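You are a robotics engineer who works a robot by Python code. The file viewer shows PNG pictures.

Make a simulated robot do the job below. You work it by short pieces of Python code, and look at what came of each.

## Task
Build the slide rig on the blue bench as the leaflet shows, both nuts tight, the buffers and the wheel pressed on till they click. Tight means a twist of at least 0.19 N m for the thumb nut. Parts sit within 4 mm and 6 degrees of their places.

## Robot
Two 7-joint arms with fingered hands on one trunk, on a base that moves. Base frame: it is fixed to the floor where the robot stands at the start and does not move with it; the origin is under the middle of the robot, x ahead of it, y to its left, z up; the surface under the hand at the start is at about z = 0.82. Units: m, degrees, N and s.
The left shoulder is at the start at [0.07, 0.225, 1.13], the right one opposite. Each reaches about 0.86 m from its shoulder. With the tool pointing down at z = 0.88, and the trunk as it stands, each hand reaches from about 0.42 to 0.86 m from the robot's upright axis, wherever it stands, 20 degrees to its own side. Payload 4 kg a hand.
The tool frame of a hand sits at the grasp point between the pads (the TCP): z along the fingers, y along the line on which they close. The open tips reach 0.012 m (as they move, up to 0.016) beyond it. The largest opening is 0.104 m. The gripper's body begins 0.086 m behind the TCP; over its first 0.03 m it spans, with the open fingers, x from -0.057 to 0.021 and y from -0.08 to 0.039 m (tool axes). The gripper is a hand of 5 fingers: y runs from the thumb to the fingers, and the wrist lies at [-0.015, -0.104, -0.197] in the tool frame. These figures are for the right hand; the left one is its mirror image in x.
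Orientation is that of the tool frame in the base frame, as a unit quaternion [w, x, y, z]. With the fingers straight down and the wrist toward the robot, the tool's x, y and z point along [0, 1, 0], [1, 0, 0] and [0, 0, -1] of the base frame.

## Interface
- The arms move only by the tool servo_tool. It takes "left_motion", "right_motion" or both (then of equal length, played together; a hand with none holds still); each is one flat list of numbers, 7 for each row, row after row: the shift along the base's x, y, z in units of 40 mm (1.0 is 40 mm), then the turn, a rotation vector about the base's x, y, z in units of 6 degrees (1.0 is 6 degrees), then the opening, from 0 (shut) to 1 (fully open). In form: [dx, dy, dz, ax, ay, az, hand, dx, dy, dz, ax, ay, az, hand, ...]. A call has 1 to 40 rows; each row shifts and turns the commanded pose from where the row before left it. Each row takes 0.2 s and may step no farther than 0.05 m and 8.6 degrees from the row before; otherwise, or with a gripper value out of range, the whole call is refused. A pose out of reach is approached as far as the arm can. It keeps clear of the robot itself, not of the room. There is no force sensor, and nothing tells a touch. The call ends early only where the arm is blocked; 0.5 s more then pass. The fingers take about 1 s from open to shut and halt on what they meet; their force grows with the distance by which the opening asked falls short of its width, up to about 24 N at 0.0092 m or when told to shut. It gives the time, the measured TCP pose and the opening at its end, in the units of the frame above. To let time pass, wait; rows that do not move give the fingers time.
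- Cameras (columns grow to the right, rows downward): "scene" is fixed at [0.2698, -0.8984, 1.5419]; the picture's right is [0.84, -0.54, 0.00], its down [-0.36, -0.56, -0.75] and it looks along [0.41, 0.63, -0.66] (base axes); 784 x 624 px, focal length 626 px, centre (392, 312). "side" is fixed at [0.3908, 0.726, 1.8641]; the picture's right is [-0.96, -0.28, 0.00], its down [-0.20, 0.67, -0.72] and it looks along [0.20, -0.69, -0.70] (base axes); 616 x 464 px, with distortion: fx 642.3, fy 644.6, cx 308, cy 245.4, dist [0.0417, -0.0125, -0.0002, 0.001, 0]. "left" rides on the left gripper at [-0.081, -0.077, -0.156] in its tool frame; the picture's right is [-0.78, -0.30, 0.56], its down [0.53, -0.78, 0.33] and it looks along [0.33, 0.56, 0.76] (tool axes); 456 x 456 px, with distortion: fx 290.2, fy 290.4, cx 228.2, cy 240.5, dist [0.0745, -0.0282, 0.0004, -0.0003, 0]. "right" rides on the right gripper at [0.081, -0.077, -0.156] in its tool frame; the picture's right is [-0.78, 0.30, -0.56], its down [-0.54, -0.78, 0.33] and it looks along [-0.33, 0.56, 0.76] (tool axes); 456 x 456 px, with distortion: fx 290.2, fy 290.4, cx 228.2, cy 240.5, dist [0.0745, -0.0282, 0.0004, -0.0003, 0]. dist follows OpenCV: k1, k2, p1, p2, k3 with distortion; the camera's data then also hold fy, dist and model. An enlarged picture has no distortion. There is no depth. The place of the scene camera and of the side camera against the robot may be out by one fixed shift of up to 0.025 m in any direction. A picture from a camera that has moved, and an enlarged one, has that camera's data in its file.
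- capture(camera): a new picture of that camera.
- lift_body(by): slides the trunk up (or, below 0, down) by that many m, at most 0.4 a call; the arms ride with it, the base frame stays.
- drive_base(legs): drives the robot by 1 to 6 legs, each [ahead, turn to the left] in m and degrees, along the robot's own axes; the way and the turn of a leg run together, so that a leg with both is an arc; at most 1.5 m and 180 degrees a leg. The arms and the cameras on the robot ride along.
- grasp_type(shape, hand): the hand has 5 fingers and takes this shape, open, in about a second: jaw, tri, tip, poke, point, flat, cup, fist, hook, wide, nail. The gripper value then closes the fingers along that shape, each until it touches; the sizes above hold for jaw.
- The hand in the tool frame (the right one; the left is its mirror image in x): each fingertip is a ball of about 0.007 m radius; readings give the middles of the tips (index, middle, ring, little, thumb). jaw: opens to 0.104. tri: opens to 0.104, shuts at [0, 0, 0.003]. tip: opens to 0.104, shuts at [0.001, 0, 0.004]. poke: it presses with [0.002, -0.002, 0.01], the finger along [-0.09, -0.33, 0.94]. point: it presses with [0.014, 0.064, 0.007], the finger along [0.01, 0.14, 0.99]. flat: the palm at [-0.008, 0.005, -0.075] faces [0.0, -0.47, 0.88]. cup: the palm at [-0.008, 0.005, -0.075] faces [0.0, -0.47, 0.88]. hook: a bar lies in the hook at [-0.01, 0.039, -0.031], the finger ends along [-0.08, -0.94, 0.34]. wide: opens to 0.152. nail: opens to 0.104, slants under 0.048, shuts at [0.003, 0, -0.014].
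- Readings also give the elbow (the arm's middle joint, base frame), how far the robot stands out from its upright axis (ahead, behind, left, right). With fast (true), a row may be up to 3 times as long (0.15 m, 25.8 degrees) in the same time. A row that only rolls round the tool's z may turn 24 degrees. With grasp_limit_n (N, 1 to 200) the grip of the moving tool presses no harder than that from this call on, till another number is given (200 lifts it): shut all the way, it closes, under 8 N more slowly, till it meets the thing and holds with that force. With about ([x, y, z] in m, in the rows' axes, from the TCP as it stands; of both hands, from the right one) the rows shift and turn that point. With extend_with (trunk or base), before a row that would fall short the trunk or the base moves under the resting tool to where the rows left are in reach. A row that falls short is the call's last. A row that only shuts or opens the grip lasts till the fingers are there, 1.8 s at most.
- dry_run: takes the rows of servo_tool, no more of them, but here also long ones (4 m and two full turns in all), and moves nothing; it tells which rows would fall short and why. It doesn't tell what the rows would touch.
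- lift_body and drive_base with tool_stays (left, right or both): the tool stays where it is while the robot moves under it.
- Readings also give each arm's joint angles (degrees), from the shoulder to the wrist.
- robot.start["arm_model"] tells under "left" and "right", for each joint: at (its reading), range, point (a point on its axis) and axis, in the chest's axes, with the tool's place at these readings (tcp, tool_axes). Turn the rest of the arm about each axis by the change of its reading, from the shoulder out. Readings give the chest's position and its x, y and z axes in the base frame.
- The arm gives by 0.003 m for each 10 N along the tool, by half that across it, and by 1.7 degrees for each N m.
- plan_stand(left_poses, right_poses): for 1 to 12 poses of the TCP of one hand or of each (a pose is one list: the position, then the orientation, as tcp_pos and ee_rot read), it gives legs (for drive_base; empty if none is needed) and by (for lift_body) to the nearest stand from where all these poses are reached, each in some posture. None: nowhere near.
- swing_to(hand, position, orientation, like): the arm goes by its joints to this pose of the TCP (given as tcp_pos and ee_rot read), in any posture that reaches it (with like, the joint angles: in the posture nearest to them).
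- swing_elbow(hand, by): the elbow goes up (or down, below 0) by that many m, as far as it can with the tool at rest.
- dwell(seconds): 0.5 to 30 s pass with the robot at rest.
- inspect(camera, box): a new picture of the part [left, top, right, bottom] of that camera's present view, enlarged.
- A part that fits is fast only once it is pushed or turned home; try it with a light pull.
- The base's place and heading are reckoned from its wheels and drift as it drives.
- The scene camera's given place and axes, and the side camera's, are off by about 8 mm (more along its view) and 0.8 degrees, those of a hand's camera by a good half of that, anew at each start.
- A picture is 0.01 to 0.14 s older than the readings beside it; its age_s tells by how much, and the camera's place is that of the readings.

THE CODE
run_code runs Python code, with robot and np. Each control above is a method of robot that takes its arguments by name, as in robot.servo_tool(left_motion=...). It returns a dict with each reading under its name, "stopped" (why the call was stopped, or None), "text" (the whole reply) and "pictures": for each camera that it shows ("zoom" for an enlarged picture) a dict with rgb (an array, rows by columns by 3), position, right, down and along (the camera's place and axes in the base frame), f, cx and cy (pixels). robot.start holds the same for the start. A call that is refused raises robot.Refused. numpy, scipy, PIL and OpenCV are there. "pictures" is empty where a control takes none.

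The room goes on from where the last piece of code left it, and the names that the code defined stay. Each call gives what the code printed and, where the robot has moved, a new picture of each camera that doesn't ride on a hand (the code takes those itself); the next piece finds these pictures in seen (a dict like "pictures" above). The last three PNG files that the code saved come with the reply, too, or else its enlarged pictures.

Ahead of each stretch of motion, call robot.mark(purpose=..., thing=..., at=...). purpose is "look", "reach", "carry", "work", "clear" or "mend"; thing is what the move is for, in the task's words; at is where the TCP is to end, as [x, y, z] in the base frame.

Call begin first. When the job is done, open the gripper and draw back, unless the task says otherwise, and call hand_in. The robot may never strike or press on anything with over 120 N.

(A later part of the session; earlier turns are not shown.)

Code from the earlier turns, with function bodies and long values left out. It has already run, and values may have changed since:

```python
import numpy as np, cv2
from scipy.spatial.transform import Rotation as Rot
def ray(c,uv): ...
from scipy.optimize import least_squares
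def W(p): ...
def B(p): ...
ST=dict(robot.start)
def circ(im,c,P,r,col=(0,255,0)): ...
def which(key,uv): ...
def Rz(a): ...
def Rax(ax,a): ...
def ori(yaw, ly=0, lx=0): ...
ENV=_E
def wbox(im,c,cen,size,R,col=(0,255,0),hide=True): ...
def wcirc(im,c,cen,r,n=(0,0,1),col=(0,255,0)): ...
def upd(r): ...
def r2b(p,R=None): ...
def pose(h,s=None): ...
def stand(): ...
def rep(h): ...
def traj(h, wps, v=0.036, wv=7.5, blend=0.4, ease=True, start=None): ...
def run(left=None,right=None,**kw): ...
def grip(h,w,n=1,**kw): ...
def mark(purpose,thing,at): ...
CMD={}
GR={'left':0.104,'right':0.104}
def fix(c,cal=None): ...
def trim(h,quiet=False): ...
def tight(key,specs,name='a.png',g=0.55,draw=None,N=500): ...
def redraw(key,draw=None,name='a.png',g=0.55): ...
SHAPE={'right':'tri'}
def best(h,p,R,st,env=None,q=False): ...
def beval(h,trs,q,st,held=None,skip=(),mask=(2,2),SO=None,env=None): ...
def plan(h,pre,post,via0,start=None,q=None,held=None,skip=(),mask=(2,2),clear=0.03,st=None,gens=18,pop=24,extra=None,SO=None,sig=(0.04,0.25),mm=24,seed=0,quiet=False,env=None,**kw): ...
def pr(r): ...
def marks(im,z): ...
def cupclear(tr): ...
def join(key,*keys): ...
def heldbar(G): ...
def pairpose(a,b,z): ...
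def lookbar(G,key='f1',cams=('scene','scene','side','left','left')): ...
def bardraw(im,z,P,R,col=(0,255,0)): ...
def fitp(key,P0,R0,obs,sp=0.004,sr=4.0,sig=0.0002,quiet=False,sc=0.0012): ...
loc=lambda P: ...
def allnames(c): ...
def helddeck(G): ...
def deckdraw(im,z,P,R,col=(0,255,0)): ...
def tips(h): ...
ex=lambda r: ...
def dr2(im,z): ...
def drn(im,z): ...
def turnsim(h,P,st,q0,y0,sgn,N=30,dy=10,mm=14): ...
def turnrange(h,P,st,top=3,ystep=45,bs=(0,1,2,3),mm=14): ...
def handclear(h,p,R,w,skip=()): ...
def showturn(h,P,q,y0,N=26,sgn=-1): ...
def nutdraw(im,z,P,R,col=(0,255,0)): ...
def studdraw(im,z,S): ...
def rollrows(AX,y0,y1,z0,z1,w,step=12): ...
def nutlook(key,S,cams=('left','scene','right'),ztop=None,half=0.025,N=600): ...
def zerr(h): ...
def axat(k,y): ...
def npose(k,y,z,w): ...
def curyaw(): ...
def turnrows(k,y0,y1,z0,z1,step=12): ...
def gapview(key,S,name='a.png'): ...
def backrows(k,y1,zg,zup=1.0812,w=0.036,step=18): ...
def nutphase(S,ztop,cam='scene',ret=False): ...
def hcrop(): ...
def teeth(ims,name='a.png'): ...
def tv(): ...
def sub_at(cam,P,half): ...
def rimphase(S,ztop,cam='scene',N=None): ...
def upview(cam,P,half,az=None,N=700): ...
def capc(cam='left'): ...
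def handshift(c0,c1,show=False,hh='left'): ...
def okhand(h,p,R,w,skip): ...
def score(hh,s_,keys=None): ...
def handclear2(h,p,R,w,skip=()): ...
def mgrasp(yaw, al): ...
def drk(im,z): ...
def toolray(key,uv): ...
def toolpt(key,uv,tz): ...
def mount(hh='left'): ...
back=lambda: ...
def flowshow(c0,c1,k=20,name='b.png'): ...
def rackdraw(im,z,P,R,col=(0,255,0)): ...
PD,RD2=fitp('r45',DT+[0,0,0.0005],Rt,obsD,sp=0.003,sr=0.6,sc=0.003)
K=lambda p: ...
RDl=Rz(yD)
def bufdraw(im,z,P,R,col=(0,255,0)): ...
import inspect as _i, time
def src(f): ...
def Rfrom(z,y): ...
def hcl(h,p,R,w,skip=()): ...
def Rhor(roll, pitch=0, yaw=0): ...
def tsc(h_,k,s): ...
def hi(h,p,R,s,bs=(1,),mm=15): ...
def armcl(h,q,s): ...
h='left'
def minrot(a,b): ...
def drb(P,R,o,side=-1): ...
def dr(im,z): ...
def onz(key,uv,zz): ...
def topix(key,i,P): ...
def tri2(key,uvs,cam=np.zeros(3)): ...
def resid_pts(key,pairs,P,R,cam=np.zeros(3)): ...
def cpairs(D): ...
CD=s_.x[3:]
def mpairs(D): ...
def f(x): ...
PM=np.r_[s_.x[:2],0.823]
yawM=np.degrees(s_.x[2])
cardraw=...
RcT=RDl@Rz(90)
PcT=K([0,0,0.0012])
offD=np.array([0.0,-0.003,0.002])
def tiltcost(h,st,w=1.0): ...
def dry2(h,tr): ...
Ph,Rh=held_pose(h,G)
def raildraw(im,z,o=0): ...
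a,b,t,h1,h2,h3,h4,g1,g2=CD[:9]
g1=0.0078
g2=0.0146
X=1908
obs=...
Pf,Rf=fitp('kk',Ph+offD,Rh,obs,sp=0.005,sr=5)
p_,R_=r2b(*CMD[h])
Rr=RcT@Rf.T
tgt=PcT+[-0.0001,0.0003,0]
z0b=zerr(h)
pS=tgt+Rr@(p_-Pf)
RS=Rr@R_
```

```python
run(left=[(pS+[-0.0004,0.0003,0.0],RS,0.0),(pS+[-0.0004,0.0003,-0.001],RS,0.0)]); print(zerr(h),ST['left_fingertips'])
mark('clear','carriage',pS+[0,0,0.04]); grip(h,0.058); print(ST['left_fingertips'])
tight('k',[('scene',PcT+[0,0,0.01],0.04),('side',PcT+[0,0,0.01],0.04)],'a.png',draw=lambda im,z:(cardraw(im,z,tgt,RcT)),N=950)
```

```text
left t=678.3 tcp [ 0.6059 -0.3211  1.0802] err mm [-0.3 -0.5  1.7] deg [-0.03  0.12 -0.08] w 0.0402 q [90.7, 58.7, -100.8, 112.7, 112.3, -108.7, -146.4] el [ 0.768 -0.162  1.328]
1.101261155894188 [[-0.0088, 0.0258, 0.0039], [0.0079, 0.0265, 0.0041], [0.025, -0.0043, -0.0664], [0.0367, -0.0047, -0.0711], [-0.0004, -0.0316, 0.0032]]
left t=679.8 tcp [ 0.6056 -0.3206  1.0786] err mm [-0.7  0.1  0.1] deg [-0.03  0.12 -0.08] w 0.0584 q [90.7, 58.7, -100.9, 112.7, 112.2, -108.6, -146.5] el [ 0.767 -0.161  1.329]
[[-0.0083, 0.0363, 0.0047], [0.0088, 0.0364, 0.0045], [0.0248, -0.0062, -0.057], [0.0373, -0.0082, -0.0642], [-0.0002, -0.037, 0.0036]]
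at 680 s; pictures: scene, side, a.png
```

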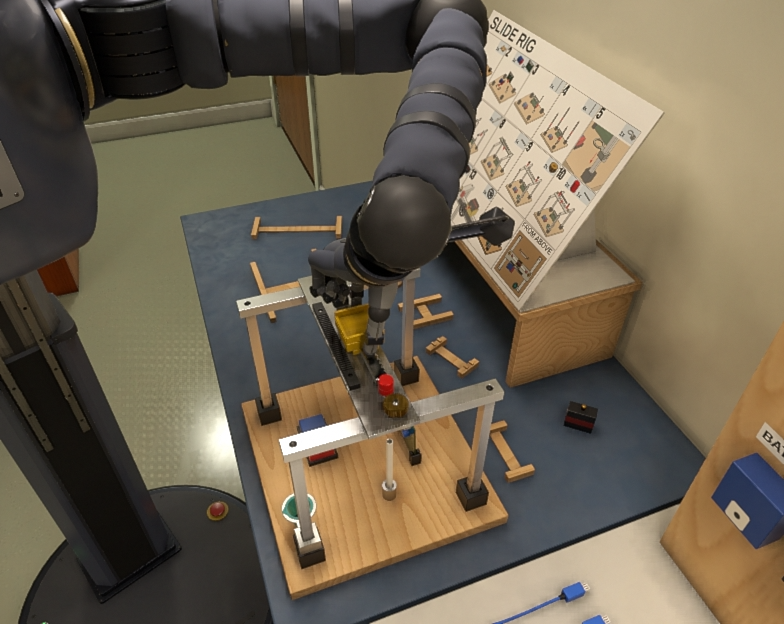

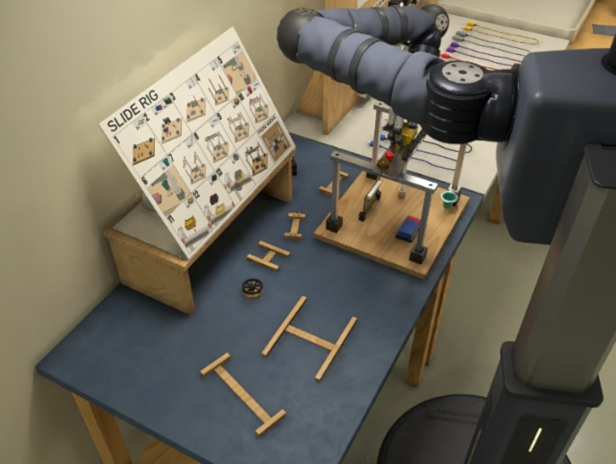

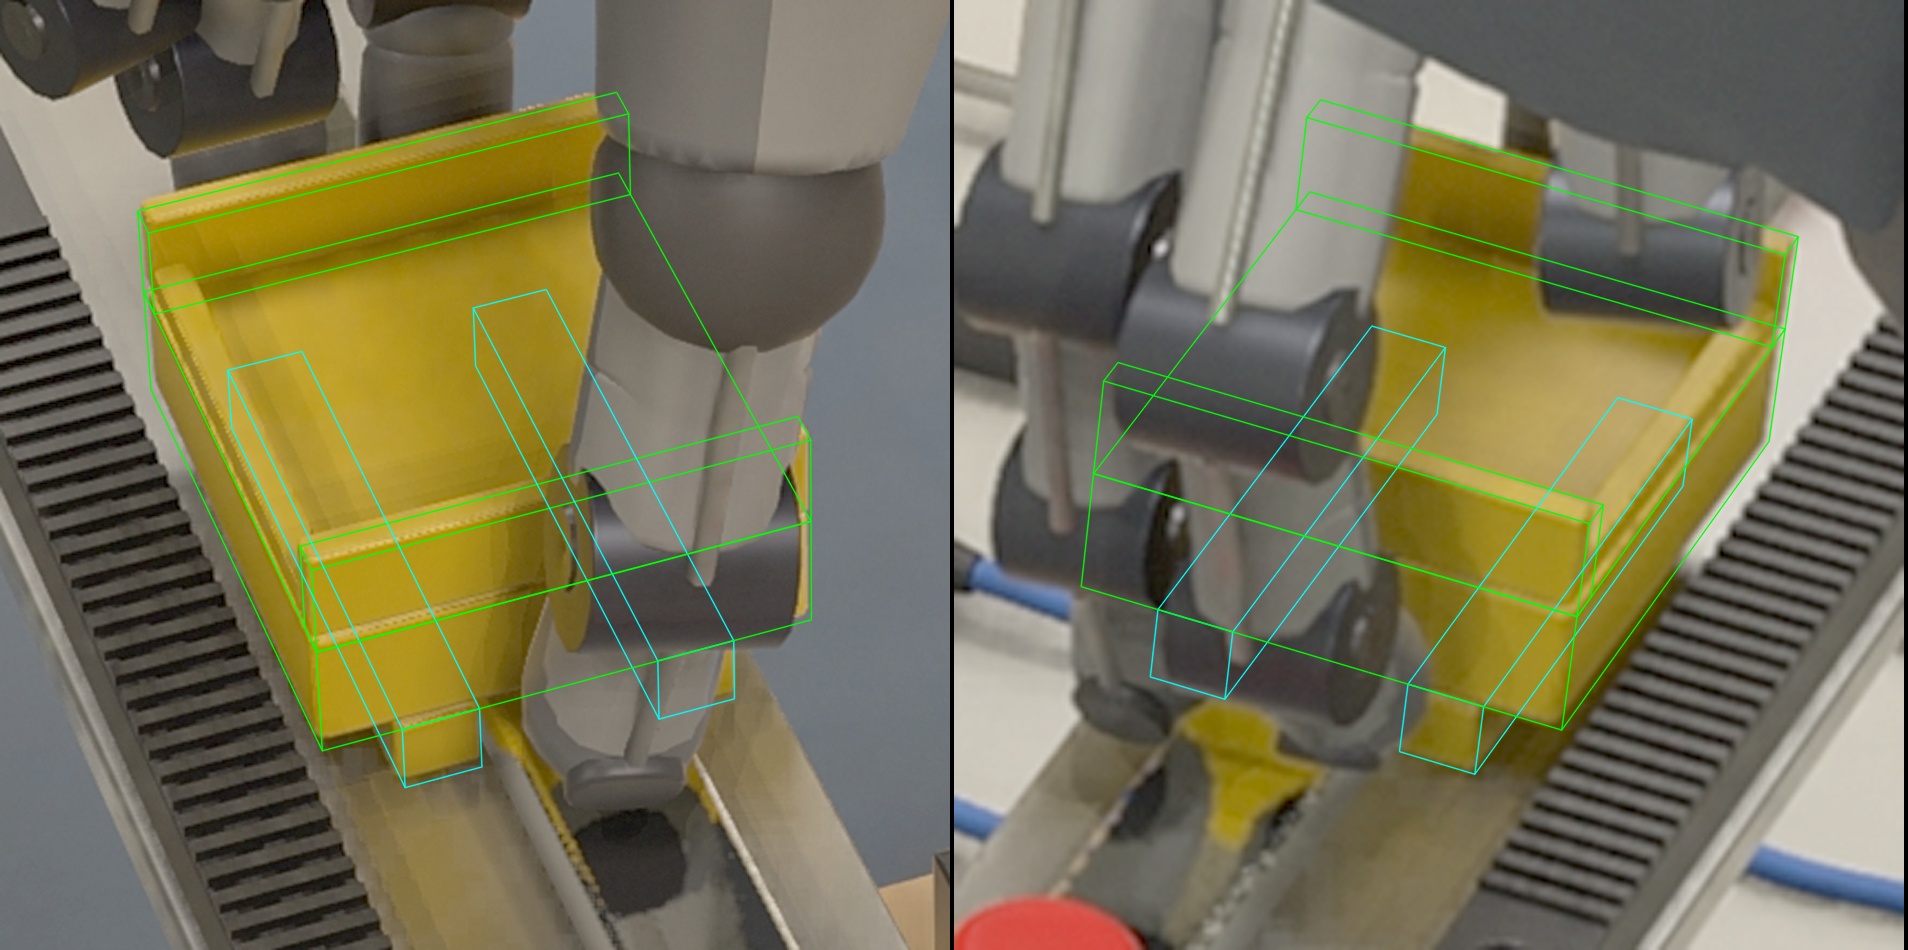

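```python
ENV['carrR']=(PcT+[0,0,0.0136],np.array([0.0214,0.0234,0.0136]),RDl)
PmT=K([0,0,0.0193+0.0095]); PwT=K([-0.0285,0,0.0288]); Wp=np.array([0.784,0.035,0.843])
TK2={'m72':('left',[(PmT+[0,0,0.004],ori(90,72))]),'m40':('left',[(PmT+[0,0,0.004],ori(90,40))]),'m10':('left',[(PmT+[0,0,0.004],ori(90,10))]),
     'wh':('left',[(Wp,ori(y)) for y in (0,30,-30,60)]),'w0':('left',[(PwT,Rhor(12))]),'w180':('left',[(PwT,Rhor(168))]),
     'r90':('right',[(PmT+[0.004,0,0.009],ori(90))]),'r-90':('right',[(PmT+[0.004,0,0.009],ori(-90))])}
print(Rhor(12)[:,1],Rhor(168)[:,1])
def ts2(k,s):
    h_,L=TK2[k]; b=-9
    for p,R in L:
        b=max(b,best(h_,p,R,s))
        if b>=1.3: break
    return b
t0=time.time(); RES={}
for u_ in (-0.06,0.0,0.06,0.12):
  for v_ in (-0.45,-0.35,-0.25,-0.15,-0.05):
    for hd in (-50,-35,-20,-5):
      for cz in (1.25,1.36):
        s=(u_,v_,hd,cz); d={}
        for k in TK2:
            d[k]=ts2(k,s)
            if k=='wh' and d[k]<0.8: break
        RES[s]=d
L=[(min(d['m72'],d['wh'],max(d['w0'],d['w180']),max(d['r90'],d['r-90'])),s,d) for s,d in RES.items() if len(d)==8]; L.sort(key=lambda x:-x[0])
for sc,s,d in L[:25]: print(round(sc,2),s,' '.join('%s %.1f'%(k,max(v,-1)) for k,v in d.items()))
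print(time.time()-t0); print(pose('right')[0], ST['stands out'])
```

```text
[0.     0.9781 0.2079] [ 0.     -0.9781  0.2079]
0.66 (0.06, -0.45, -5, 1.25) m72 0.7 m40 0.7 m10 0.8 wh 1.4 w0 0.9 w180 0.4 r90 0.9 r-90 -1.0
0.44 (0.06, -0.35, -20, 1.36) m72 0.4 m40 0.6 m10 0.7 wh 1.6 w0 0.5 w180 0.8 r90 0.5 r-90 -1.0
0.43 (0.06, -0.35, -5, 1.25) m72 0.4 m40 0.8 m10 0.7 wh 1.9 w0 0.5 w180 0.5 r90 1.5 r-90 0.1
0.37 (0.12, -0.45, -5, 1.36) m72 0.4 m40 0.6 m10 0.8 wh 1.5 w0 0.4 w180 0.7 r90 1.1 r-90 -0.6
0.32 (0.06, -0.35, -20, 1.25) m72 0.3 m40 0.6 m10 0.7 wh 2.5 w0 0.5 w180 0.1 r90 0.5 r-90 -1.0
0.31 (0.12, -0.45, -5, 1.25) m72 0.3 m40 0.7 m10 0.8 wh 2.1 w0 0.4 w180 0.0 r90 1.1 r-90 -0.5
0.29 (0.06, -0.25, -20, 1.25) m72 0.3 m40 0.7 m10 0.6 wh 2.7 w0 0.3 w180 0.4 r90 1.0 r-90 -0.0
0.26 (0.0, -0.25, -20, 1.25) m72 0.3 m40 0.7 m10 0.6 wh 2.1 w0 0.5 w180 0.8 r90 0.3 r-90 -1.0
0.25 (0.12, -0.15, -35, 1.25) m72 0.2 m40 0.5 m10 0.6 wh 1.7 w0 -0.1 w180 0.4 r90 0.9 r-90 0.1
0.23 (0.12, -0.35, -5, 1.25) m72 0.3 m40 0.8 m10 0.8 wh 2.7 w0 0.2 w180 0.1 r90 1.7 r-90 0.2
0.23 (0.0, -0.25, -5, 1.25) m72 0.2 m40 0.4 m10 0.2 wh 1.0 w0 0.2 w180 1.2 r90 1.7 r-90 0.4
0.21 (0.12, -0.45, -20, 1.36) m72 0.4 m40 0.3 m10 0.6 wh 1.6 w0 0.2 w180 0.5 r90 0.2 r-90 -1.0
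0.2 (0.0, -0.15, -20, 1.36) m72 0.2 m40 0.4 m10 0.3 wh 1.2 w0 0.0 w180 1.4 r90 0.5 r-90 0.1
0.19 (0.0, -0.15, -20, 1.25) m72 0.2 m40 0.4 m10 0.2 wh 2.3 w0 0.1 w180 1.3 r90 0.6 r-90 0.1
0.18 (0.12, -0.25, -20, 1.25) m72 0.2 m40 0.7 m10 0.7 wh 2.1 w0 -0.0 w180 0.2 r90 1.4 r-90 0.2
0.16 (0.0, -0.25, -20, 1.36) m72 0.4 m40 0.6 m10 0.7 wh 0.9 w0 0.5 w180 1.3 r90 0.2 r-90 -1.0
0.16 (0.12, -0.15, -35, 1.36) m72 0.2 m40 0.5 m10 0.7 wh 2.3 w0 -0.3 w180 1.0 r90 0.9 r-90 0.1
0.16 (0.06, -0.25, -20, 1.36) m72 0.2 m40 0.7 m10 0.7 wh 2.1 w0 0.2 w180 1.1 r90 1.0 r-90 -0.1
0.15 (0.12, -0.35, -20, 1.25) m72 0.3 m40 0.6 m10 0.7 wh 2.5 w0 0.2 w180 -0.2 r90 0.9 r-90 -0.5
0.14 (0.12, -0.25, -20, 1.36) m72 0.1 m40 0.6 m10 0.8 wh 2.7 w0 -0.1 w180 0.8 r90 1.4 r-90 0.2
0.13 (0.12, -0.35, -5, 1.36) m72 0.1 m40 0.7 m10 0.8 wh 1.9 w0 0.1 w180 0.8 r90 1.7 r-90 0.3
0.11 (0.12, -0.45, -20, 1.25) m72 0.1 m40 0.2 m10 0.5 wh 2.5 w0 0.3 w180 -0.2 r90 0.2 r-90 -1.0
0.11 (0.06, -0.05, -35, 1.36) m72 0.1 m40 0.4 m10 0.5 wh 2.7 w0 -0.2 w180 1.4 r90 -1.0 r-90 0.2
0.09 (0.06, -0.05, -35, 1.25) m72 0.1 m40 0.4 m10 0.3 wh 2.2 w0 -0.1 w180 1.2 r90 -1.0 r-90 0.2
0.09 (0.12, -0.25, -35, 1.36) m72 0.1 m40 0.5 m10 0.7 wh 2.6 w0 -0.2 w180 0.4 r90 0.5 r-90 -0.6
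8.455005168914795
[-0.129 -0.503  1.014] [0.515, 0.27, 0.568, 0.699]
at 680 s; pictures: none, as the robot has not moved
```

```python
t0=time.time()
for u_ in (-0.06,0.0,0.06,0.12,0.18):
  for v_ in (-0.65,-0.55,-0.45,-0.35):
    for hd in (-35,-20,-5,10,25):
      for cz in (1.15,1.25,1.36):
        s=(u_,v_,hd,cz); d={}
        if s in RES: continue
        for k in TK2: d[k]=ts2(k,s)
        RES[s]=d
L=[(min(d['m72'],d['m40']+0.2,d['wh'],max(d['w0'],d['w180']),max(d['r90'],d['r-90'])),s,d) for s,d in RES.items() if len(d)==8]; L.sort(key=lambda x:-x[0])
for sc,s,d in L[:14]: print(round(sc,2),s,' '.join('%s %.1f'%(k,max(v,-1)) for k,v in d.items()))
print('wheel only')
L=[(min(d['wh'],max(d['w0'],d['w180']),max(d['r90'],d['r-90'])),s,d) for s,d in RES.items() if len(d)==8]; L.sort(key=lambda x:-x[0])
for sc,s,d in L[:12]: print(round(sc,2),s,' '.join('%s %.1f'%(k,max(v,-1)) for k,v in d.items()))
print(time.time()-t0)
```

```text
0.66 (0.06, -0.45, -5, 1.25) m72 0.7 m40 0.7 m10 0.8 wh 1.4 w0 0.9 w180 0.4 r90 0.9 r-90 -1.0
0.62 (0.12, -0.45, 10, 1.15) m72 0.6 m40 1.0 m10 0.8 wh 1.8 w0 0.7 w180 0.0 r90 1.9 r-90 0.1
0.58 (0.0, -0.35, -5, 1.15) m72 0.6 m40 0.8 m10 0.6 wh 1.4 w0 0.6 w180 0.6 r90 1.0 r-90 -1.0
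0.54 (0.06, -0.35, -5, 1.15) m72 0.5 m40 0.8 m10 0.6 wh 2.4 w0 0.5 w180 0.2 r90 1.4 r-90 -0.1
0.47 (0.06, -0.45, -5, 1.15) m72 0.5 m40 0.8 m10 0.6 wh 1.6 w0 0.6 w180 0.0 r90 0.8 r-90 -1.0
0.45 (0.12, -0.45, 10, 1.25) m72 0.5 m40 0.9 m10 0.9 wh 1.6 w0 0.6 w180 0.4 r90 1.9 r-90 0.3
0.44 (0.06, -0.35, -20, 1.36) m72 0.4 m40 0.6 m10 0.7 wh 1.6 w0 0.5 w180 0.8 r90 0.5 r-90 -1.0
0.43 (0.06, -0.35, -5, 1.25) m72 0.4 m40 0.8 m10 0.7 wh 1.9 w0 0.5 w180 0.5 r90 1.5 r-90 0.1
0.37 (0.12, -0.45, -5, 1.36) m72 0.4 m40 0.6 m10 0.8 wh 1.5 w0 0.4 w180 0.7 r90 1.1 r-90 -0.6
0.35 (0.12, -0.35, -20, 1.15) m72 0.5 m40 0.7 m10 0.6 wh 2.2 w0 0.4 w180 -0.7 r90 0.8 r-90 -0.6
0.35 (0.06, -0.35, -20, 1.15) m72 0.4 m40 0.6 m10 0.5 wh 2.7 w0 0.6 w180 -0.3 r90 0.4 r-90 -1.0
0.34 (0.18, -0.55, -5, 1.36) m72 0.4 m40 0.1 m10 0.6 wh 1.4 w0 -0.1 w180 0.7 r90 0.5 r-90 -1.0
0.33 (0.12, -0.35, -5, 1.15) m72 0.4 m40 0.8 m10 0.7 wh 2.6 w0 0.3 w180 -0.3 r90 1.7 r-90 0.1
0.32 (0.06, -0.35, -20, 1.25) m72 0.3 m40 0.6 m10 0.7 wh 2.5 w0 0.5 w180 0.1 r90 0.5 r-90 -1.0
wheel only
1.41 (0.06, -0.15, -20, 1.36) m72 0.0 m40 0.4 m10 0.4 wh 2.3 w0 -0.2 w180 1.4 r90 1.4 r-90 0.5
1.34 (0.06, -0.15, -5, 1.25) m72 -0.3 m40 -0.2 m10 -1.0 wh 2.2 w0 -0.3 w180 1.3 r90 1.8 r-90 0.7
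1.33 (0.06, -0.15, -5, 1.36) m72 -0.3 m40 -0.2 m10 -1.0 wh 1.4 w0 -0.4 w180 1.3 r90 2.0 r-90 0.9
1.32 (0.12, -0.15, -20, 1.36) m72 -0.1 m40 0.3 m10 0.5 wh 2.7 w0 -0.4 w180 1.3 r90 1.8 r-90 0.7
1.32 (0.12, -0.15, -5, 1.36) m72 -0.4 m40 -0.2 m10 -0.3 wh 2.2 w0 -0.6 w180 1.3 r90 2.0 r-90 0.9
1.25 (0.06, -0.05, -20, 1.25) m72 -0.3 m40 -0.3 m10 -1.0 wh 2.5 w0 -0.4 w180 1.3 r90 1.4 r-90 0.8
1.25 (0.06, -0.25, -5, 1.36) m72 0.0 m40 0.3 m10 0.4 wh 1.3 w0 0.0 w180 1.4 r90 2.0 r-90 0.7
1.24 (0.06, -0.05, -20, 1.36) m72 -1.0 m40 -0.5 m10 -1.0 wh 2.2 w0 -1.0 w180 1.2 r90 1.6 r-90 0.9
1.18 (0.0, -0.15, -5, 1.25) m72 -0.2 m40 -0.4 m10 -1.0 wh 1.2 w0 -0.2 w180 1.4 r90 1.6 r-90 0.7
1.16 (0.12, -0.25, -5, 1.36) m72 -0.1 m40 0.3 m10 0.4 wh 2.3 w0 -0.2 w180 1.2 r90 1.9 r-90 0.7
1.14 (0.12, -0.05, -20, 1.36) m72 -0.5 m40 -0.3 m10 -1.0 wh 2.6 w0 -1.0 w180 1.1 r90 1.8 r-90 0.9
1.14 (0.12, -0.15, -5, 1.25) m72 -0.4 m40 -0.2 m10 -0.2 wh 2.5 w0 -0.5 w180 1.1 r90 1.8 r-90 0.7
12.41007375717163
at 680 s; pictures: none, as the robot has not moved
```

```python
SHAPE['left']='tip'; st=stand(); RM=Rz(yawM)
def pivot_pt(th,yp=0.0045,zp=0.018):
    E=np.array([0,-0.0095,0]); v=np.array([0,yp+0.0095,zp]); return PM+RM@(E+Rax([1,0,0],th)@v)
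print(pivot_pt(0),pivot_pt(45),pivot_pt(90))
for th in (0,45,90):
    o=[]
    for ly in (-25,-20,-15,-10,-5,0):
        R=ori(yawM,ly); p=pivot_pt(th)-R@[0,0,0.0035]; o.append((ly,handclear2(h,p,R,0.052 if th==0 else 0.04,('motor',))))
    print(th,o)
for th,ly in ((0,-20),(90,-12)):
    R=ori(yawM,ly); print(th,hi(h,pivot_pt(th),R,st))
TK2['mV']=('left',[(PmT+[0,0,0.008],ori(-90,-12))])
L=[]
for u_ in (0.04,0.08,0.12,0.16):
  for v_ in (-0.25,-0.2,-0.15,-0.1,-0.05):
    for hd in (-35,-25,-15,-5):
        s=(u_,v_,hd,st[3]); d={k:ts2(k,s) for k in ('mV','wh','w180','r90')}; L.append((min(d.values()),s,d))
L.sort(key=lambda x:-x[0])
for sc,s,d in L[:22]: print(round(sc,2),np.round(s,2),' '.join('%s %.1f'%(k,max(v,-1)) for k,v in d.items()))
SHAPE.clear()
```

```text
[ 0.9214 -0.3709  0.841 ] [ 0.9101 -0.3833  0.8456] [ 0.8998 -0.3944  0.837 ]
0 [(-25, '22:PFR'), (-20, '30:PFR'), (-15, '24:shelf'), (-10, '11:leaflet'), (-5, '-3:leaflet'), (0, '-17:leaflet')]
45 [(-25, '10:PFR'), (-20, '17:PFR'), (-15, '26:PFR'), (-10, '27:leaflet'), (-5, '14:leaflet'), (0, '-1:leaflet')]
90 [(-25, '0:PFR'), (-20, '7:PFR'), (-15, '15:PFR'), (-10, '24:PFR'), (-5, '26:leaflet'), (0, '11:leaflet')]
0 b1 psi 95..130 best 125 m29 de45 [69, 61, -117, 74, 30, -43, 83]
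90 b1 psi 95..130 best 125 m28 de50 [70, 61, -118, 74, 31, -37, 87]
1.41 [  0.04  -0.15 -15.     1.33] mV 1.8 wh 2.1 w180 1.4 r90 1.6
1.41 [  0.08  -0.15 -15.     1.33] mV 1.9 wh 2.6 w180 1.4 r90 1.9
1.4 [  0.04  -0.1  -15.     1.33] mV 1.5 wh 2.0 w180 1.4 r90 1.7
1.39 [ 0.08 -0.2  -5.    1.33] mV 1.7 wh 2.1 w180 1.4 r90 2.0
1.38 [  0.08  -0.1  -25.     1.33] mV 1.9 wh 2.7 w180 1.4 r90 1.4
1.35 [  0.08  -0.1  -15.     1.33] mV 1.6 wh 2.5 w180 1.4 r90 1.8
1.33 [ 0.08 -0.15 -5.    1.33] mV 1.3 wh 2.1 w180 1.3 r90 2.0
1.32 [  0.08  -0.05 -25.     1.33] mV 1.8 wh 2.7 w180 1.3 r90 1.5
1.32 [ 0.12 -0.15 -5.    1.33] mV 1.4 wh 2.3 w180 1.3 r90 1.9
1.31 [  0.12  -0.1  -25.     1.33] mV 1.6 wh 2.3 w180 1.3 r90 1.7
1.31 [  0.04  -0.2  -15.     1.33] mV 2.0 wh 2.0 w180 1.3 r90 1.5
1.31 [ 0.04 -0.2  -5.    1.33] mV 1.6 wh 1.3 w180 1.4 r90 2.0
1.29 [  0.12  -0.1  -15.     1.33] mV 1.6 wh 2.6 w180 1.3 r90 2.0
1.28 [  0.12  -0.15 -15.     1.33] mV 1.6 wh 2.6 w180 1.3 r90 2.0
1.27 [  0.12  -0.05 -25.     1.33] mV 1.8 wh 2.4 w180 1.3 r90 1.7
1.23 [ 0.04 -0.15 -5.    1.33] mV 1.2 wh 1.3 w180 1.3 r90 2.0
1.22 [  0.16  -0.1  -15.     1.33] mV 1.6 wh 2.3 w180 1.2 r90 2.0
1.22 [ 0.12 -0.2  -5.    1.33] mV 1.7 wh 2.5 w180 1.2 r90 1.9
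1.18 [  0.16  -0.05 -25.     1.33] mV 1.7 wh 2.0 w180 1.2 r90 1.8
1.17 [  0.16  -0.1  -25.     1.33] mV 1.3 wh 2.0 w180 1.2 r90 2.0
1.17 [ 0.04 -0.25 -5.    1.33] mV 1.9 wh 1.2 w180 1.4 r90 1.9
1.15 [  0.08  -0.15 -25.     1.33] mV 1.6 wh 2.7 w180 1.1 r90 1.2
at 680 s; pictures: none, as the robot has not moved
```

```python
p_,R_=r2b(*CMD[h])
run(left=traj(h,[(p_+[0,0,0.028],R_,0.058,0.016),(p_+[0.025,-0.008,0.058],Rz(8)@R_,0.09)]))
Rm0=ori(yawM,-16); pm0=pivot_pt(0)-Rm0@[0.0,0,0.0035]
mark('reach','motor',pm0)
upd(robot.grasp_type(shape='tip',hand='left')); GR[h]=0.104; rep(h); print(ST['left_fingertips'],ST['left_shape'])
q0=np.radians(ST['left_joint angles']); pa=pm0-Rm0[:,2]*0.055
tr,qe=plan(h,[],[(pa,Rm0,0.056)],[((0.72,-0.38,1.145),ori(160,-6)),((0.82,-0.43,1.13),ori(-135,-8)),((0.885,-0.42,1.0),ori(-65,-14))],skip=('motor',),gens=22,mm=12,sig=(0.02,0.15),mask=(0,0),wv=8.3,extra=tiltcost(h,st))
r=plan.last
for (p,R,w),q in list(zip(tr,r['Q']))[::3]: print('  ',p.round(3),np.degrees(q).round(),(R[:,2]).round(2),round(w,3),handclear2(h,p,R,w))
print(dry2(h,tr)); trM=tr
```

```text
left t=681.5 tcp [ 0.6313 -0.3289  1.1376] err mm [ 0.1 -0.2  1.1] deg [-0.39  0.08  0.01] w 0.0918 q [98.0, 61.5, -99.1, 108.2, 120.1, -114.3, -143.4] el [ 0.772 -0.147  1.347]
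left t=682.4 tcp [ 0.6317 -0.3282  1.1362] err mm [ 0.4  0.5 -0.3] deg [-0.39  0.08  0.01] w 0.0919 q [98.1, 61.5, -99.0, 108.2, 120.2, -114.4, -143.3] el [ 0.772 -0.147  1.347]
[[0.0002, 0.0581, 0.0021], [0.0092, -0.0039, -0.0432], [0.0249, -0.0069, -0.0564], [0.0361, -0.009, -0.0615], [0.0004, -0.0592, 0.001]] tip
left plan cost 136 {'m': 14, 'mend': 29, 'hand': 21, 'arm': 73, 'body': 80, 'other': 1000, 'travel': 514, 'jump': 13, 'n': 32, 'e': 0} qend [  78.   68. -118.   84.   35.  -46.   77.]
   [ 0.627 -0.331  1.135] [  98.   61.  -99.  108.  121. -114. -142.] [-0.11 -0.01 -0.99] 0.104 47:carrR
   [ 0.553 -0.374  1.113] [  95.   56.  -98.  111.  123.  -94. -119.] [-0.08 -0.15 -0.99] 0.095 35:nutR
   [ 0.582 -0.4    1.111] [  96.   61.  -98.  108.  122.  -85. -106.] [ 0.01 -0.2  -0.98] 0.09 33:nutR
   [ 0.648 -0.417  1.117] [ 97.  68. -99. 101. 122. -80. -96.] [ 0.1  -0.18 -0.98] 0.087 23:bufR
   [ 0.714 -0.434  1.123] [ 98.  71. -99.  95. 119. -74. -83.] [ 0.17 -0.13 -0.98] 0.084 49:barR
   [ 0.781 -0.451  1.129] [  99.   72. -100.   87.  114.  -67.  -67.] [ 0.22 -0.05 -0.97] 0.081 65:barR
   [ 0.833 -0.454  1.113] [  99.   73. -103.   85.  105.  -59.  -45.] [ 0.22  0.04 -0.97] 0.078 78:panelstuff
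   [ 0.869 -0.443  1.073] [  98.   74. -107.   85.   91.  -51.  -17.] [ 0.19  0.14 -0.97] 0.075 68:panel
   [ 0.905 -0.431  1.034] [  95.   72. -111.   81.   78.  -49.   13.] [ 0.11  0.22 -0.97] 0.071 66:panel
   [ 0.932 -0.415  0.986] [  90.   69. -114.   77.   66.  -49.   41.] [ 0.05  0.24 -0.97] 0.066 65:wall
   [ 0.912 -0.384  0.902] [  79.   68. -118.   84.   36.  -46.   75.] [ 0.18  0.2  -0.96] 0.057 22:barR
every row is in reach
at 684 s; pictures: scene, side
```

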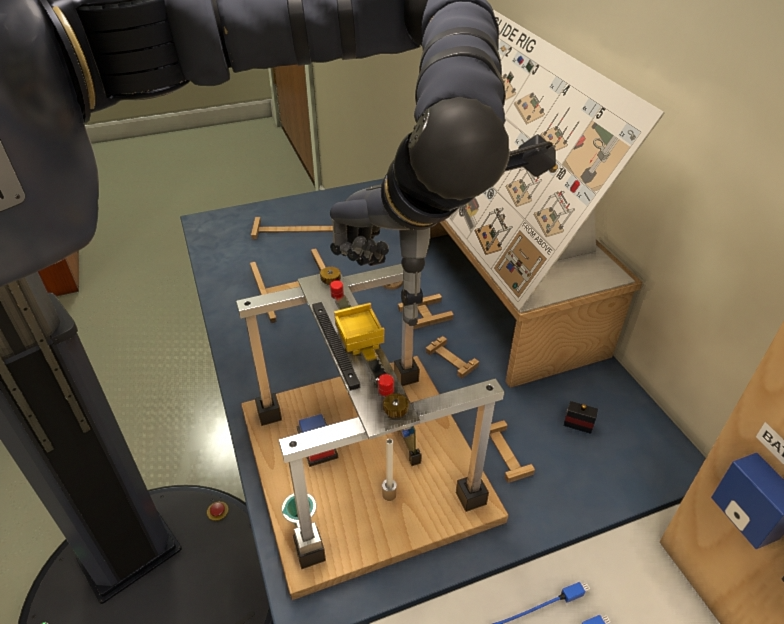

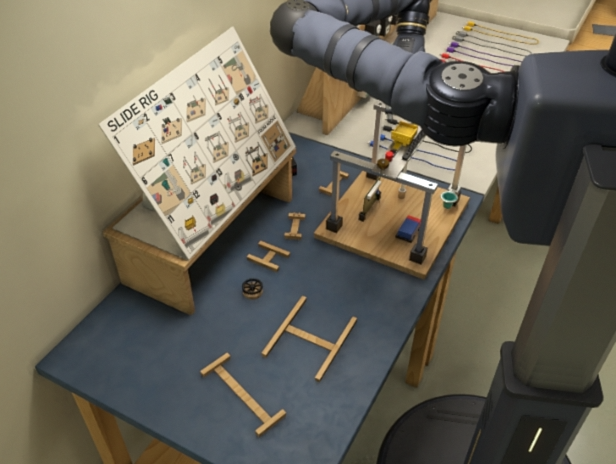

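```python
for dz in (0.02,0.04,0.06,0.09):
    print(dz,[(k,ly,handclear2(h,pm0+[0,0,dz]+RM@[0,-k*dz,0],ori(yawM,ly),0.056,('motor',))) for k,ly in ((0,-16),(0.14,-16),(0.28,-16),(0.28,-12))])
pa=pm0+[0,0,0.05]+RM@[0,-0.005,0]
tr=traj(h,[(np.array([0.72,-0.38,1.145]),ori(155,-6),0.085),(np.array([0.83,-0.44,1.125]),ori(-135,-8),0.07),(np.array([0.915,-0.425,1.01]),ori(-70,-12),0.06),(pa+[0,-0.005,0.035],ori(yawM-3,-16),0.056),(pa,Rm0,0.056)],wv=8.3)
r=beval(h,[tr],q0,st,None,('motor',),(0,0))[0]; pr(r); print(dry2(h,tr))
for (p,R,w),q in list(zip(tr,r['Q']))[::3]: print('  ',p.round(3),np.degrees(q).round(),handclear2(h,p,R,w))
trM=tr
```

```text
0.02 [(0, -16, '28:leaflet'), (0.14, -16, '30:leaflet'), (0.28, -16, '32:leaflet'), (0.28, -12, '23:leaflet')]
0.04 [(0, -16, '31:leaflet'), (0.14, -16, '33:barR'), (0.28, -16, '28:barR'), (0.28, -12, '32:leaflet')]
0.06 [(0, -16, '33:barR'), (0.14, -16, '26:barR'), (0.28, -16, '19:barR'), (0.28, -12, '27:barR')]
0.09 [(0, -16, '34:barR'), (0.14, -16, '24:barR'), (0.28, -16, '15:barR'), (0.28, -12, '25:barR')]
{'m': 3, 'mend': 31, 'hand': 28, 'arm': 64, 'body': 80, 'other': 1000, 'travel': 536, 'jump': 17, 'n': 30, 'e': 0} [  76.   68. -116.   83.   34.  -44.   77.]
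every row is in reach
   [ 0.633 -0.33   1.137] [  98.   61.  -99.  107.  120. -114. -143.] 49:carrR
   [ 0.666 -0.349  1.14 ] [  98.   64.  -99.   97.  124. -111. -134.] 44:carrR
   [ 0.704 -0.371  1.143] [  98.   67.  -99.   88.  128. -105. -123.] 57:carrR
   [ 0.743 -0.392  1.141] [  98.   69.  -99.   81.  130.  -96. -110.] 80:PFL
   [ 0.781 -0.413  1.134] [  97.   72. -100.   77.  130.  -83.  -96.] 68:barR
   [ 0.82  -0.434  1.127] [  97.   74. -101.   77.  127.  -69.  -79.] 80:PFL
   [ 0.853 -0.436  1.093] [  96.   78. -104.   82.  117.  -51.  -57.] 80:PFL
   [ 0.886 -0.43   1.05 ] [  95.   80. -111.   86.   95.  -37.  -22.] 79:leaflet
   [ 0.914 -0.42   1.002] [  91.   77. -115.   87.   61.  -35.   28.] 66:leaflet
   [ 0.917 -0.381  0.921] [  79.   71. -116.   86.   37.  -45.   70.] 28:barR
at 687 s; pictures: scene, side
```

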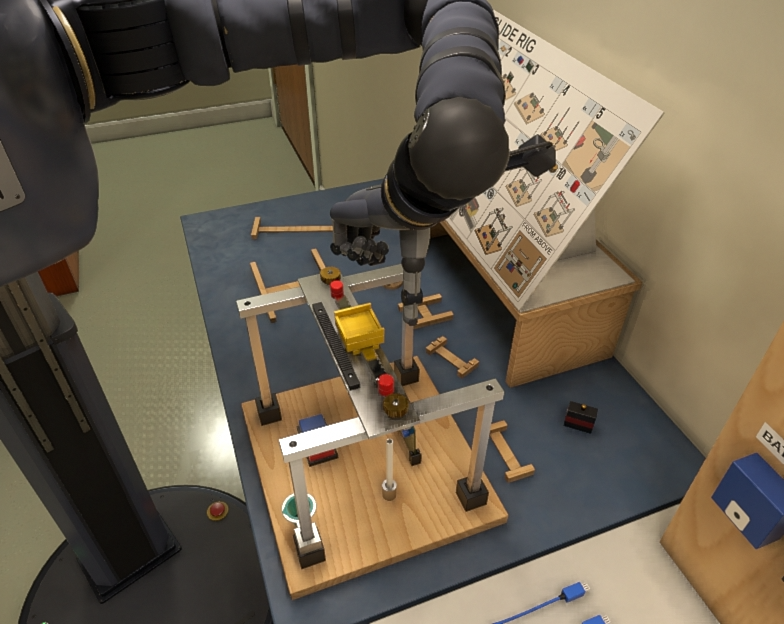

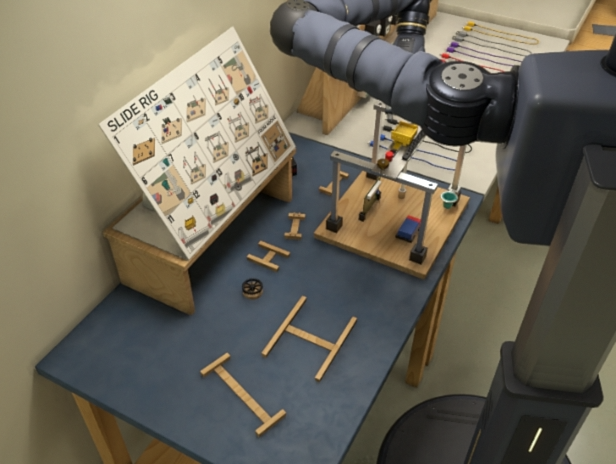

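```python
run(left=trM); trim(h); print(ST['left_fingertips']); print(armcl(h,np.radians(ST['left_joint angles']),stand())[0])
def motdraw(im,z,P,R,col=(0,255,0)):
    # P: centre of the rear face, R: x width, y thickness, z shaft
    wbox(im,z,P+R@[0,0,0.01755],[0.0394,0.019,0.0351],R,col); wcirc(im,z,P+R@[0,0,0.0436],0.0018,R[:,2],(0,255,255)); wcirc(im,z,P+R@[0,0,0.0351],0.0029,R[:,2],(0,255,255))
def tip2(im,z,h): circ(im,z,W([r2b(t) for t in tips(h)[[0,4]]]),0.007,(255,255,0))
tight('k',[('left',PM+[0,0,0.025],0.045),('scene',PM+[0,0,0.045],0.055)],'a.png',draw=lambda im,z:(motdraw(im,z,PM,RM),tip2(im,z,h)),N=900)
tight('cr',[('scene',PcT+[0,0,0.01],0.04),('side',PcT+[0,0,0.01],0.04)],'b.png',draw=lambda im,z:(cardraw(im,z,tgt,RcT)),N=800)
```

```text
left t=694.8 tcp [ 0.9171 -0.3755  0.8952] err mm [-0.3 -0.2  0.8] deg [ 0.29  0.16 -0.04] w 0.0552 q [74.6, 68.9, -114.6, 82.9, 34.7, -44.7, 75.4] el [ 0.774 -0.096  1.286]
left reading-cmd [-0.2  0.5  0.9] [ 0.3   0.16 -0.04]
[[0.0001, 0.0343, 0.0042], [0.0092, -0.0037, -0.0469], [0.0247, -0.0071, -0.0551], [0.0355, -0.0082, -0.0621], [-0.0003, -0.0369, 0.0028]]
(63, 'leaflet', 14, [0.811, -0.31, 1.109, 0.037])
at 695 s; pictures: scene, side, a.png, b.png
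```

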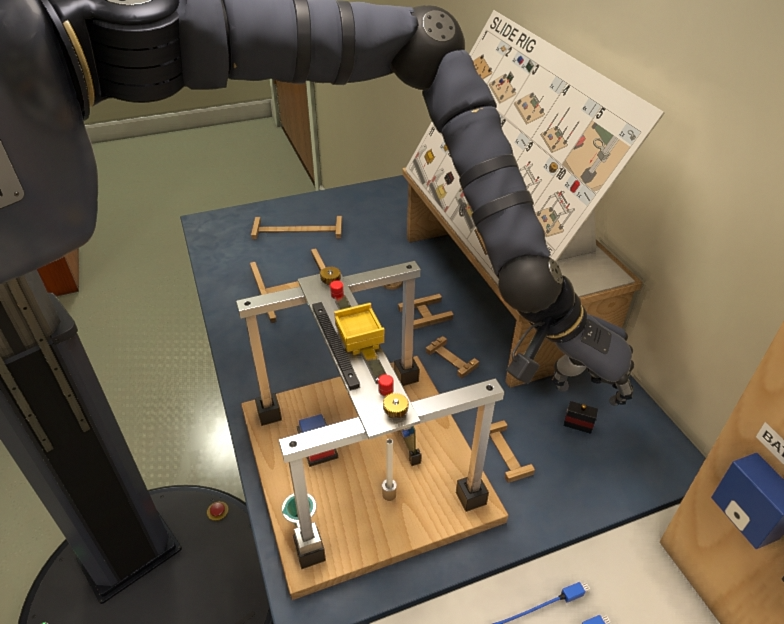

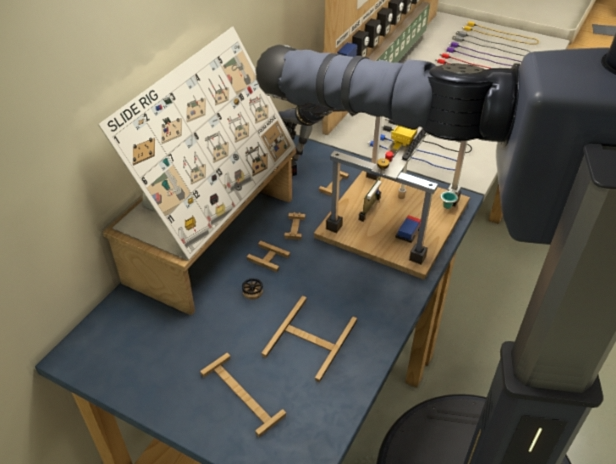

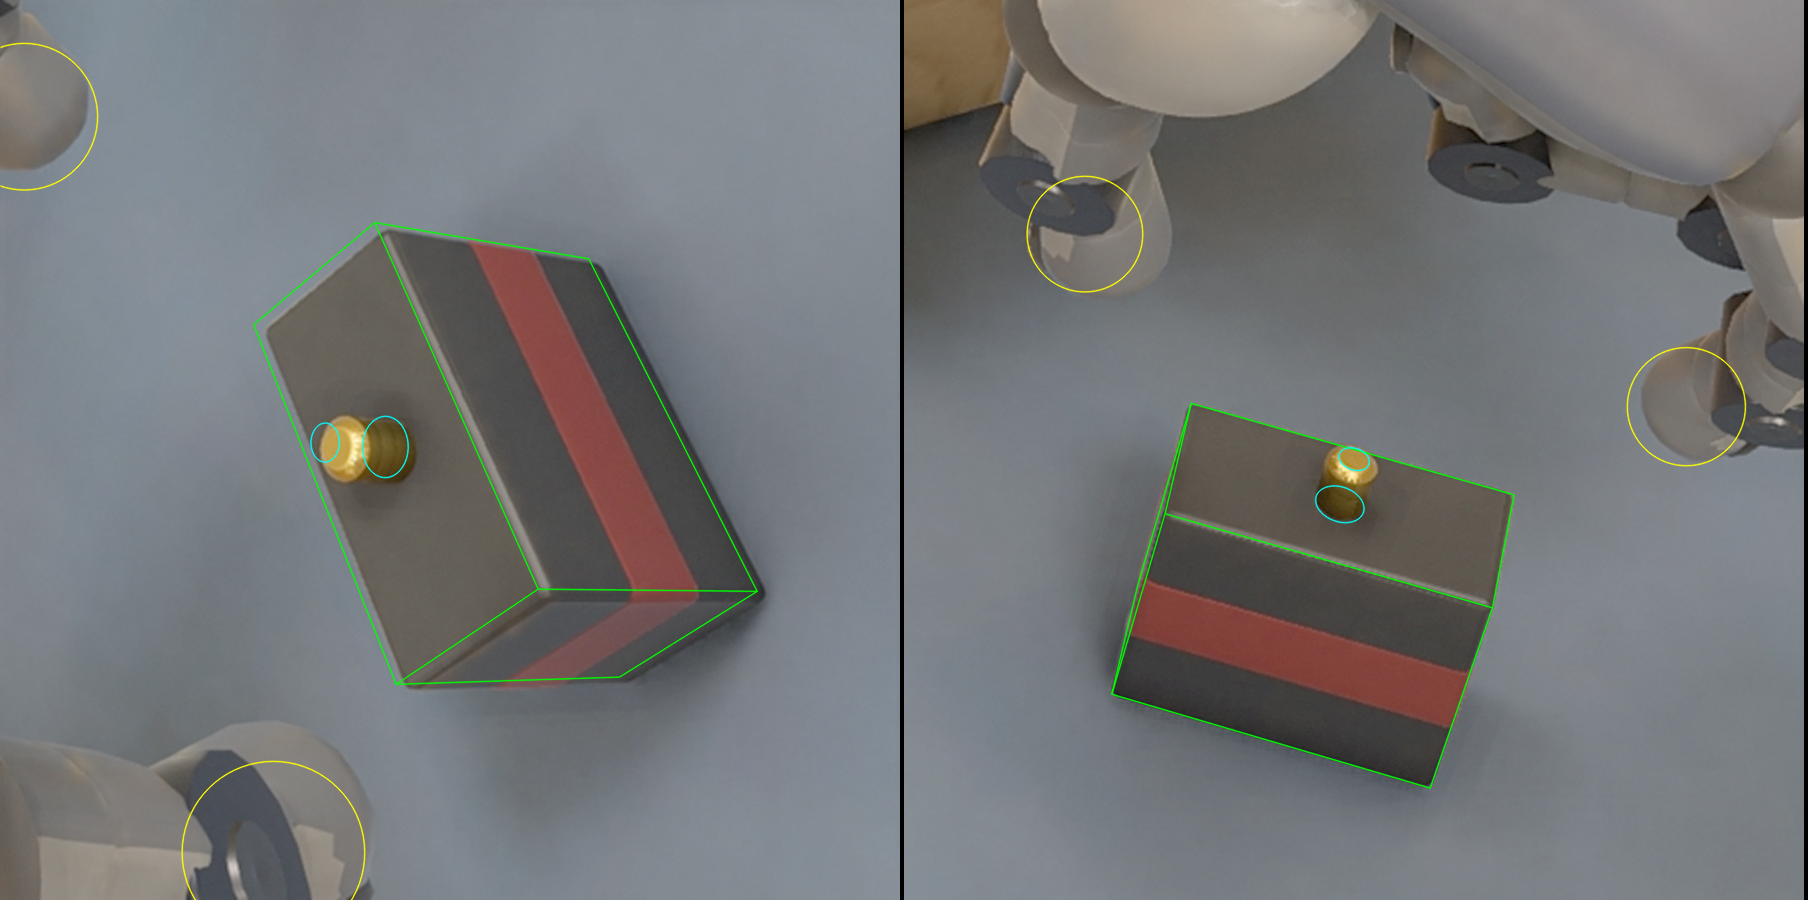

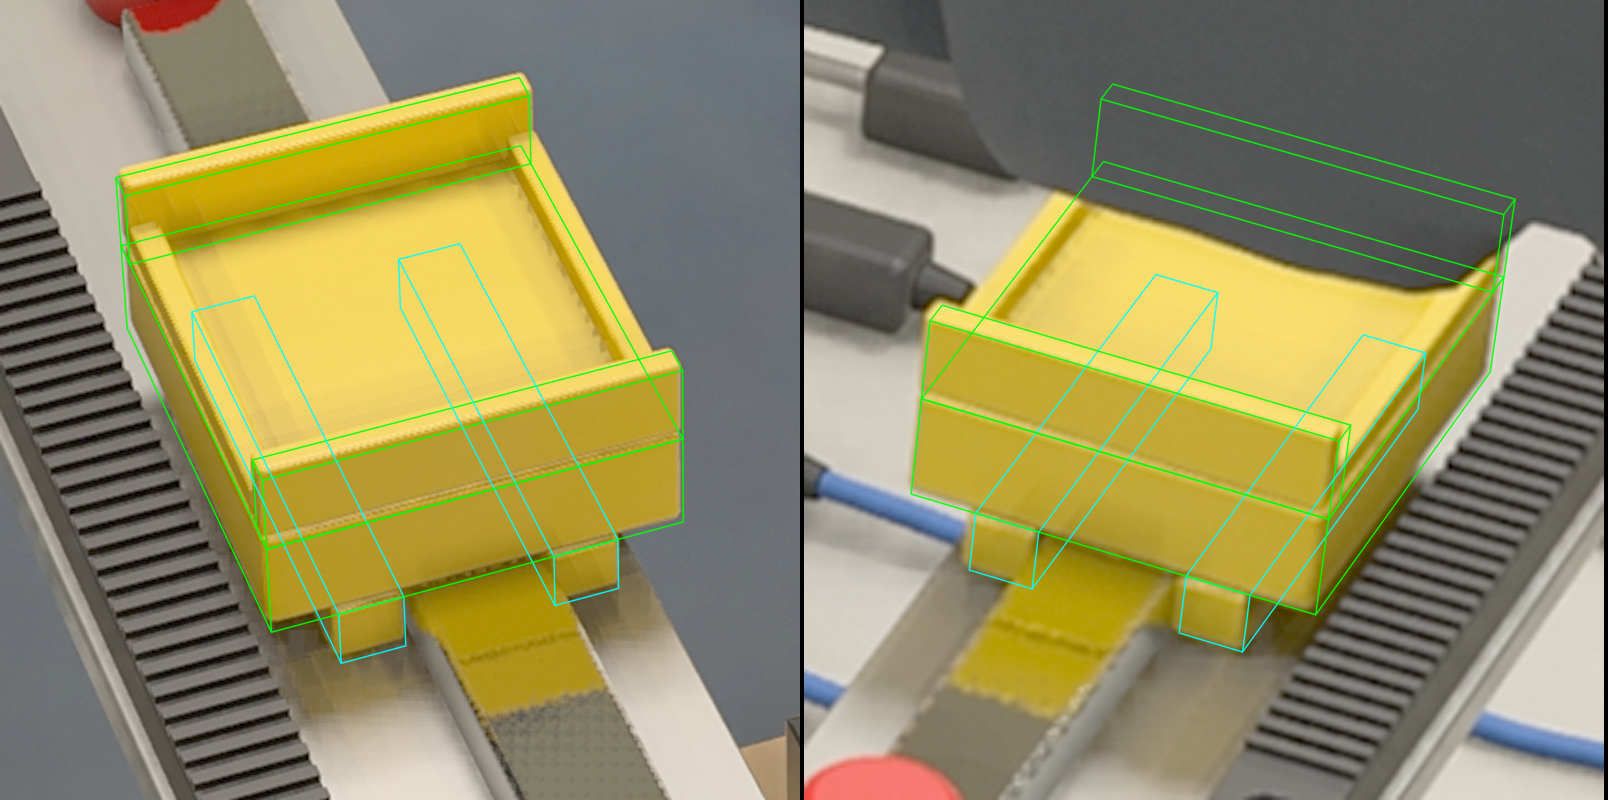

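```python
def fithand(key,P,R,hpairs,balls,h='left',sp=0.004):
    # real hand = cmd + o (small rotation too); hpairs: (object point, uv in hand cam); balls: (tool point, uv in fixed cam)
    p_,R_=r2b(*CMD[h])
    def f(x):
        Rh=Rot.from_rotvec(x[3:]).as_matrix()@R_; ph=p_+x[:3]; r=[]
        for X,uv in hpairs:
            c,d=toolray(key,uv); d=d/np.linalg.norm(d); r+=list(np.cross(Rh.T@(P+R@np.array(X)-ph)-c,d)/0.0003)
        for t,uv in balls:
            z,u=which(key,uv); cf=fix(z); c=B(cf['position']); d=B(cf['position']+ray(cf,u))-c; d/=np.linalg.norm(d); r+=list(np.cross(ph+Rh@np.array(t)-c,d)/0.0006)
        return np.r_[r,x[:3]/sp,x[3:]/np.radians(0.5)]
    s=least_squares(f,np.zeros(6),x_scale=0.001); sd=np.sqrt(np.diag(np.linalg.inv(s.jac.T@s.jac)))
    print('real-cmd',(s.x[:3]*1000).round(1),np.degrees(s.x[3:]).round(2),'sd',(sd[:3]*1000).round(1),'rms',np.sqrt((s.fun[:-6]**2).mean()).round(2)); return s.x[:3]
a_,b_,L_m=0.0197,0.0095,0.0351; ft=np.array(ST['left_fingertips'])
hp=[((a_,b_,L_m),(264,331)),((a_,-b_,L_m),(386,229)),((-a_,-b_,L_m),(548,594)),((-a_,b_,L_m),(405,689)),((a_,-b_,0),(601,261)),((-a_,-b_,0),(769,597)),((0,0,0.0436),(335,448))]
oM=fithand('k',PM,RM,hp,[(ft[0],(1697,402)),(ft[4],(1102,235))]); oM2=fithand('k',PM,RM,hp,[])
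```

```text
real-cmd [ 0.7 -0.9  1. ] [ 0.14 -0.01 -0.01] sd [0.6 0.4 0.7] rms 0.47
real-cmd [ 0.7 -1.   0.8] [ 0.25 -0.17 -0.06] sd [0.8 0.4 0.9] rms 0.29
at 695 s; pictures: none, as the robot has not moved
```

```python
tpin=np.array([0,-0.0015,0.0035]); pm0=pivot_pt(0)-Rm0@tpin-oM
run(left=traj(h,[(pm0+[0,0,0.028]+RM@[0,-0.002,0],Rm0,0.054),(pm0,Rm0,0.05,0.013)])); grip(h,0.0,grasp_limit_n=6); print(ST['left_fingertips']); z0m=zerr(h); print(z0m,armcl(h,np.radians(ST['left_joint angles']),stand())[0])
tight('k',[('left',PM+[0,0,0.02],0.042),('scene',PM+[0,0,0.02],0.042)],'a.png',draw=lambda im,z:(motdraw(im,z,PM,RM),tip2(im,z,h)),N=900)
```

```text
left t=696.3 tcp [ 0.9207 -0.372   0.8431] err mm [-0.5 -0.3 -0.3] deg [ 0.29  0.16 -0.04] w 0.0492 q [66.9, 63.7, -113.8, 74.6, 30.9, -39.3, 81.3] el [ 0.768 -0.117  1.26 ]
left t=697.4 tcp [ 0.9207 -0.3717  0.8431] err mm [-0.5  0.  -0.3] deg [ 0.29  0.16 -0.04] w 0.0367 q [66.9, 63.7, -113.8, 74.7, 30.9, -39.4, 81.3] el [ 0.768 -0.117  1.26 ]
[[0.0001, 0.0236, 0.0037], [0.0083, -0.0041, -0.0496], [0.0253, -0.0065, -0.0572], [0.0364, -0.008, -0.0636], [-0.0008, -0.0274, 0.0025]]
0.6003245276627508 (39, 'leaflet', 14, [0.813, -0.309, 1.06, 0.037])
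at 697 s; pictures: scene, side, a.png
```

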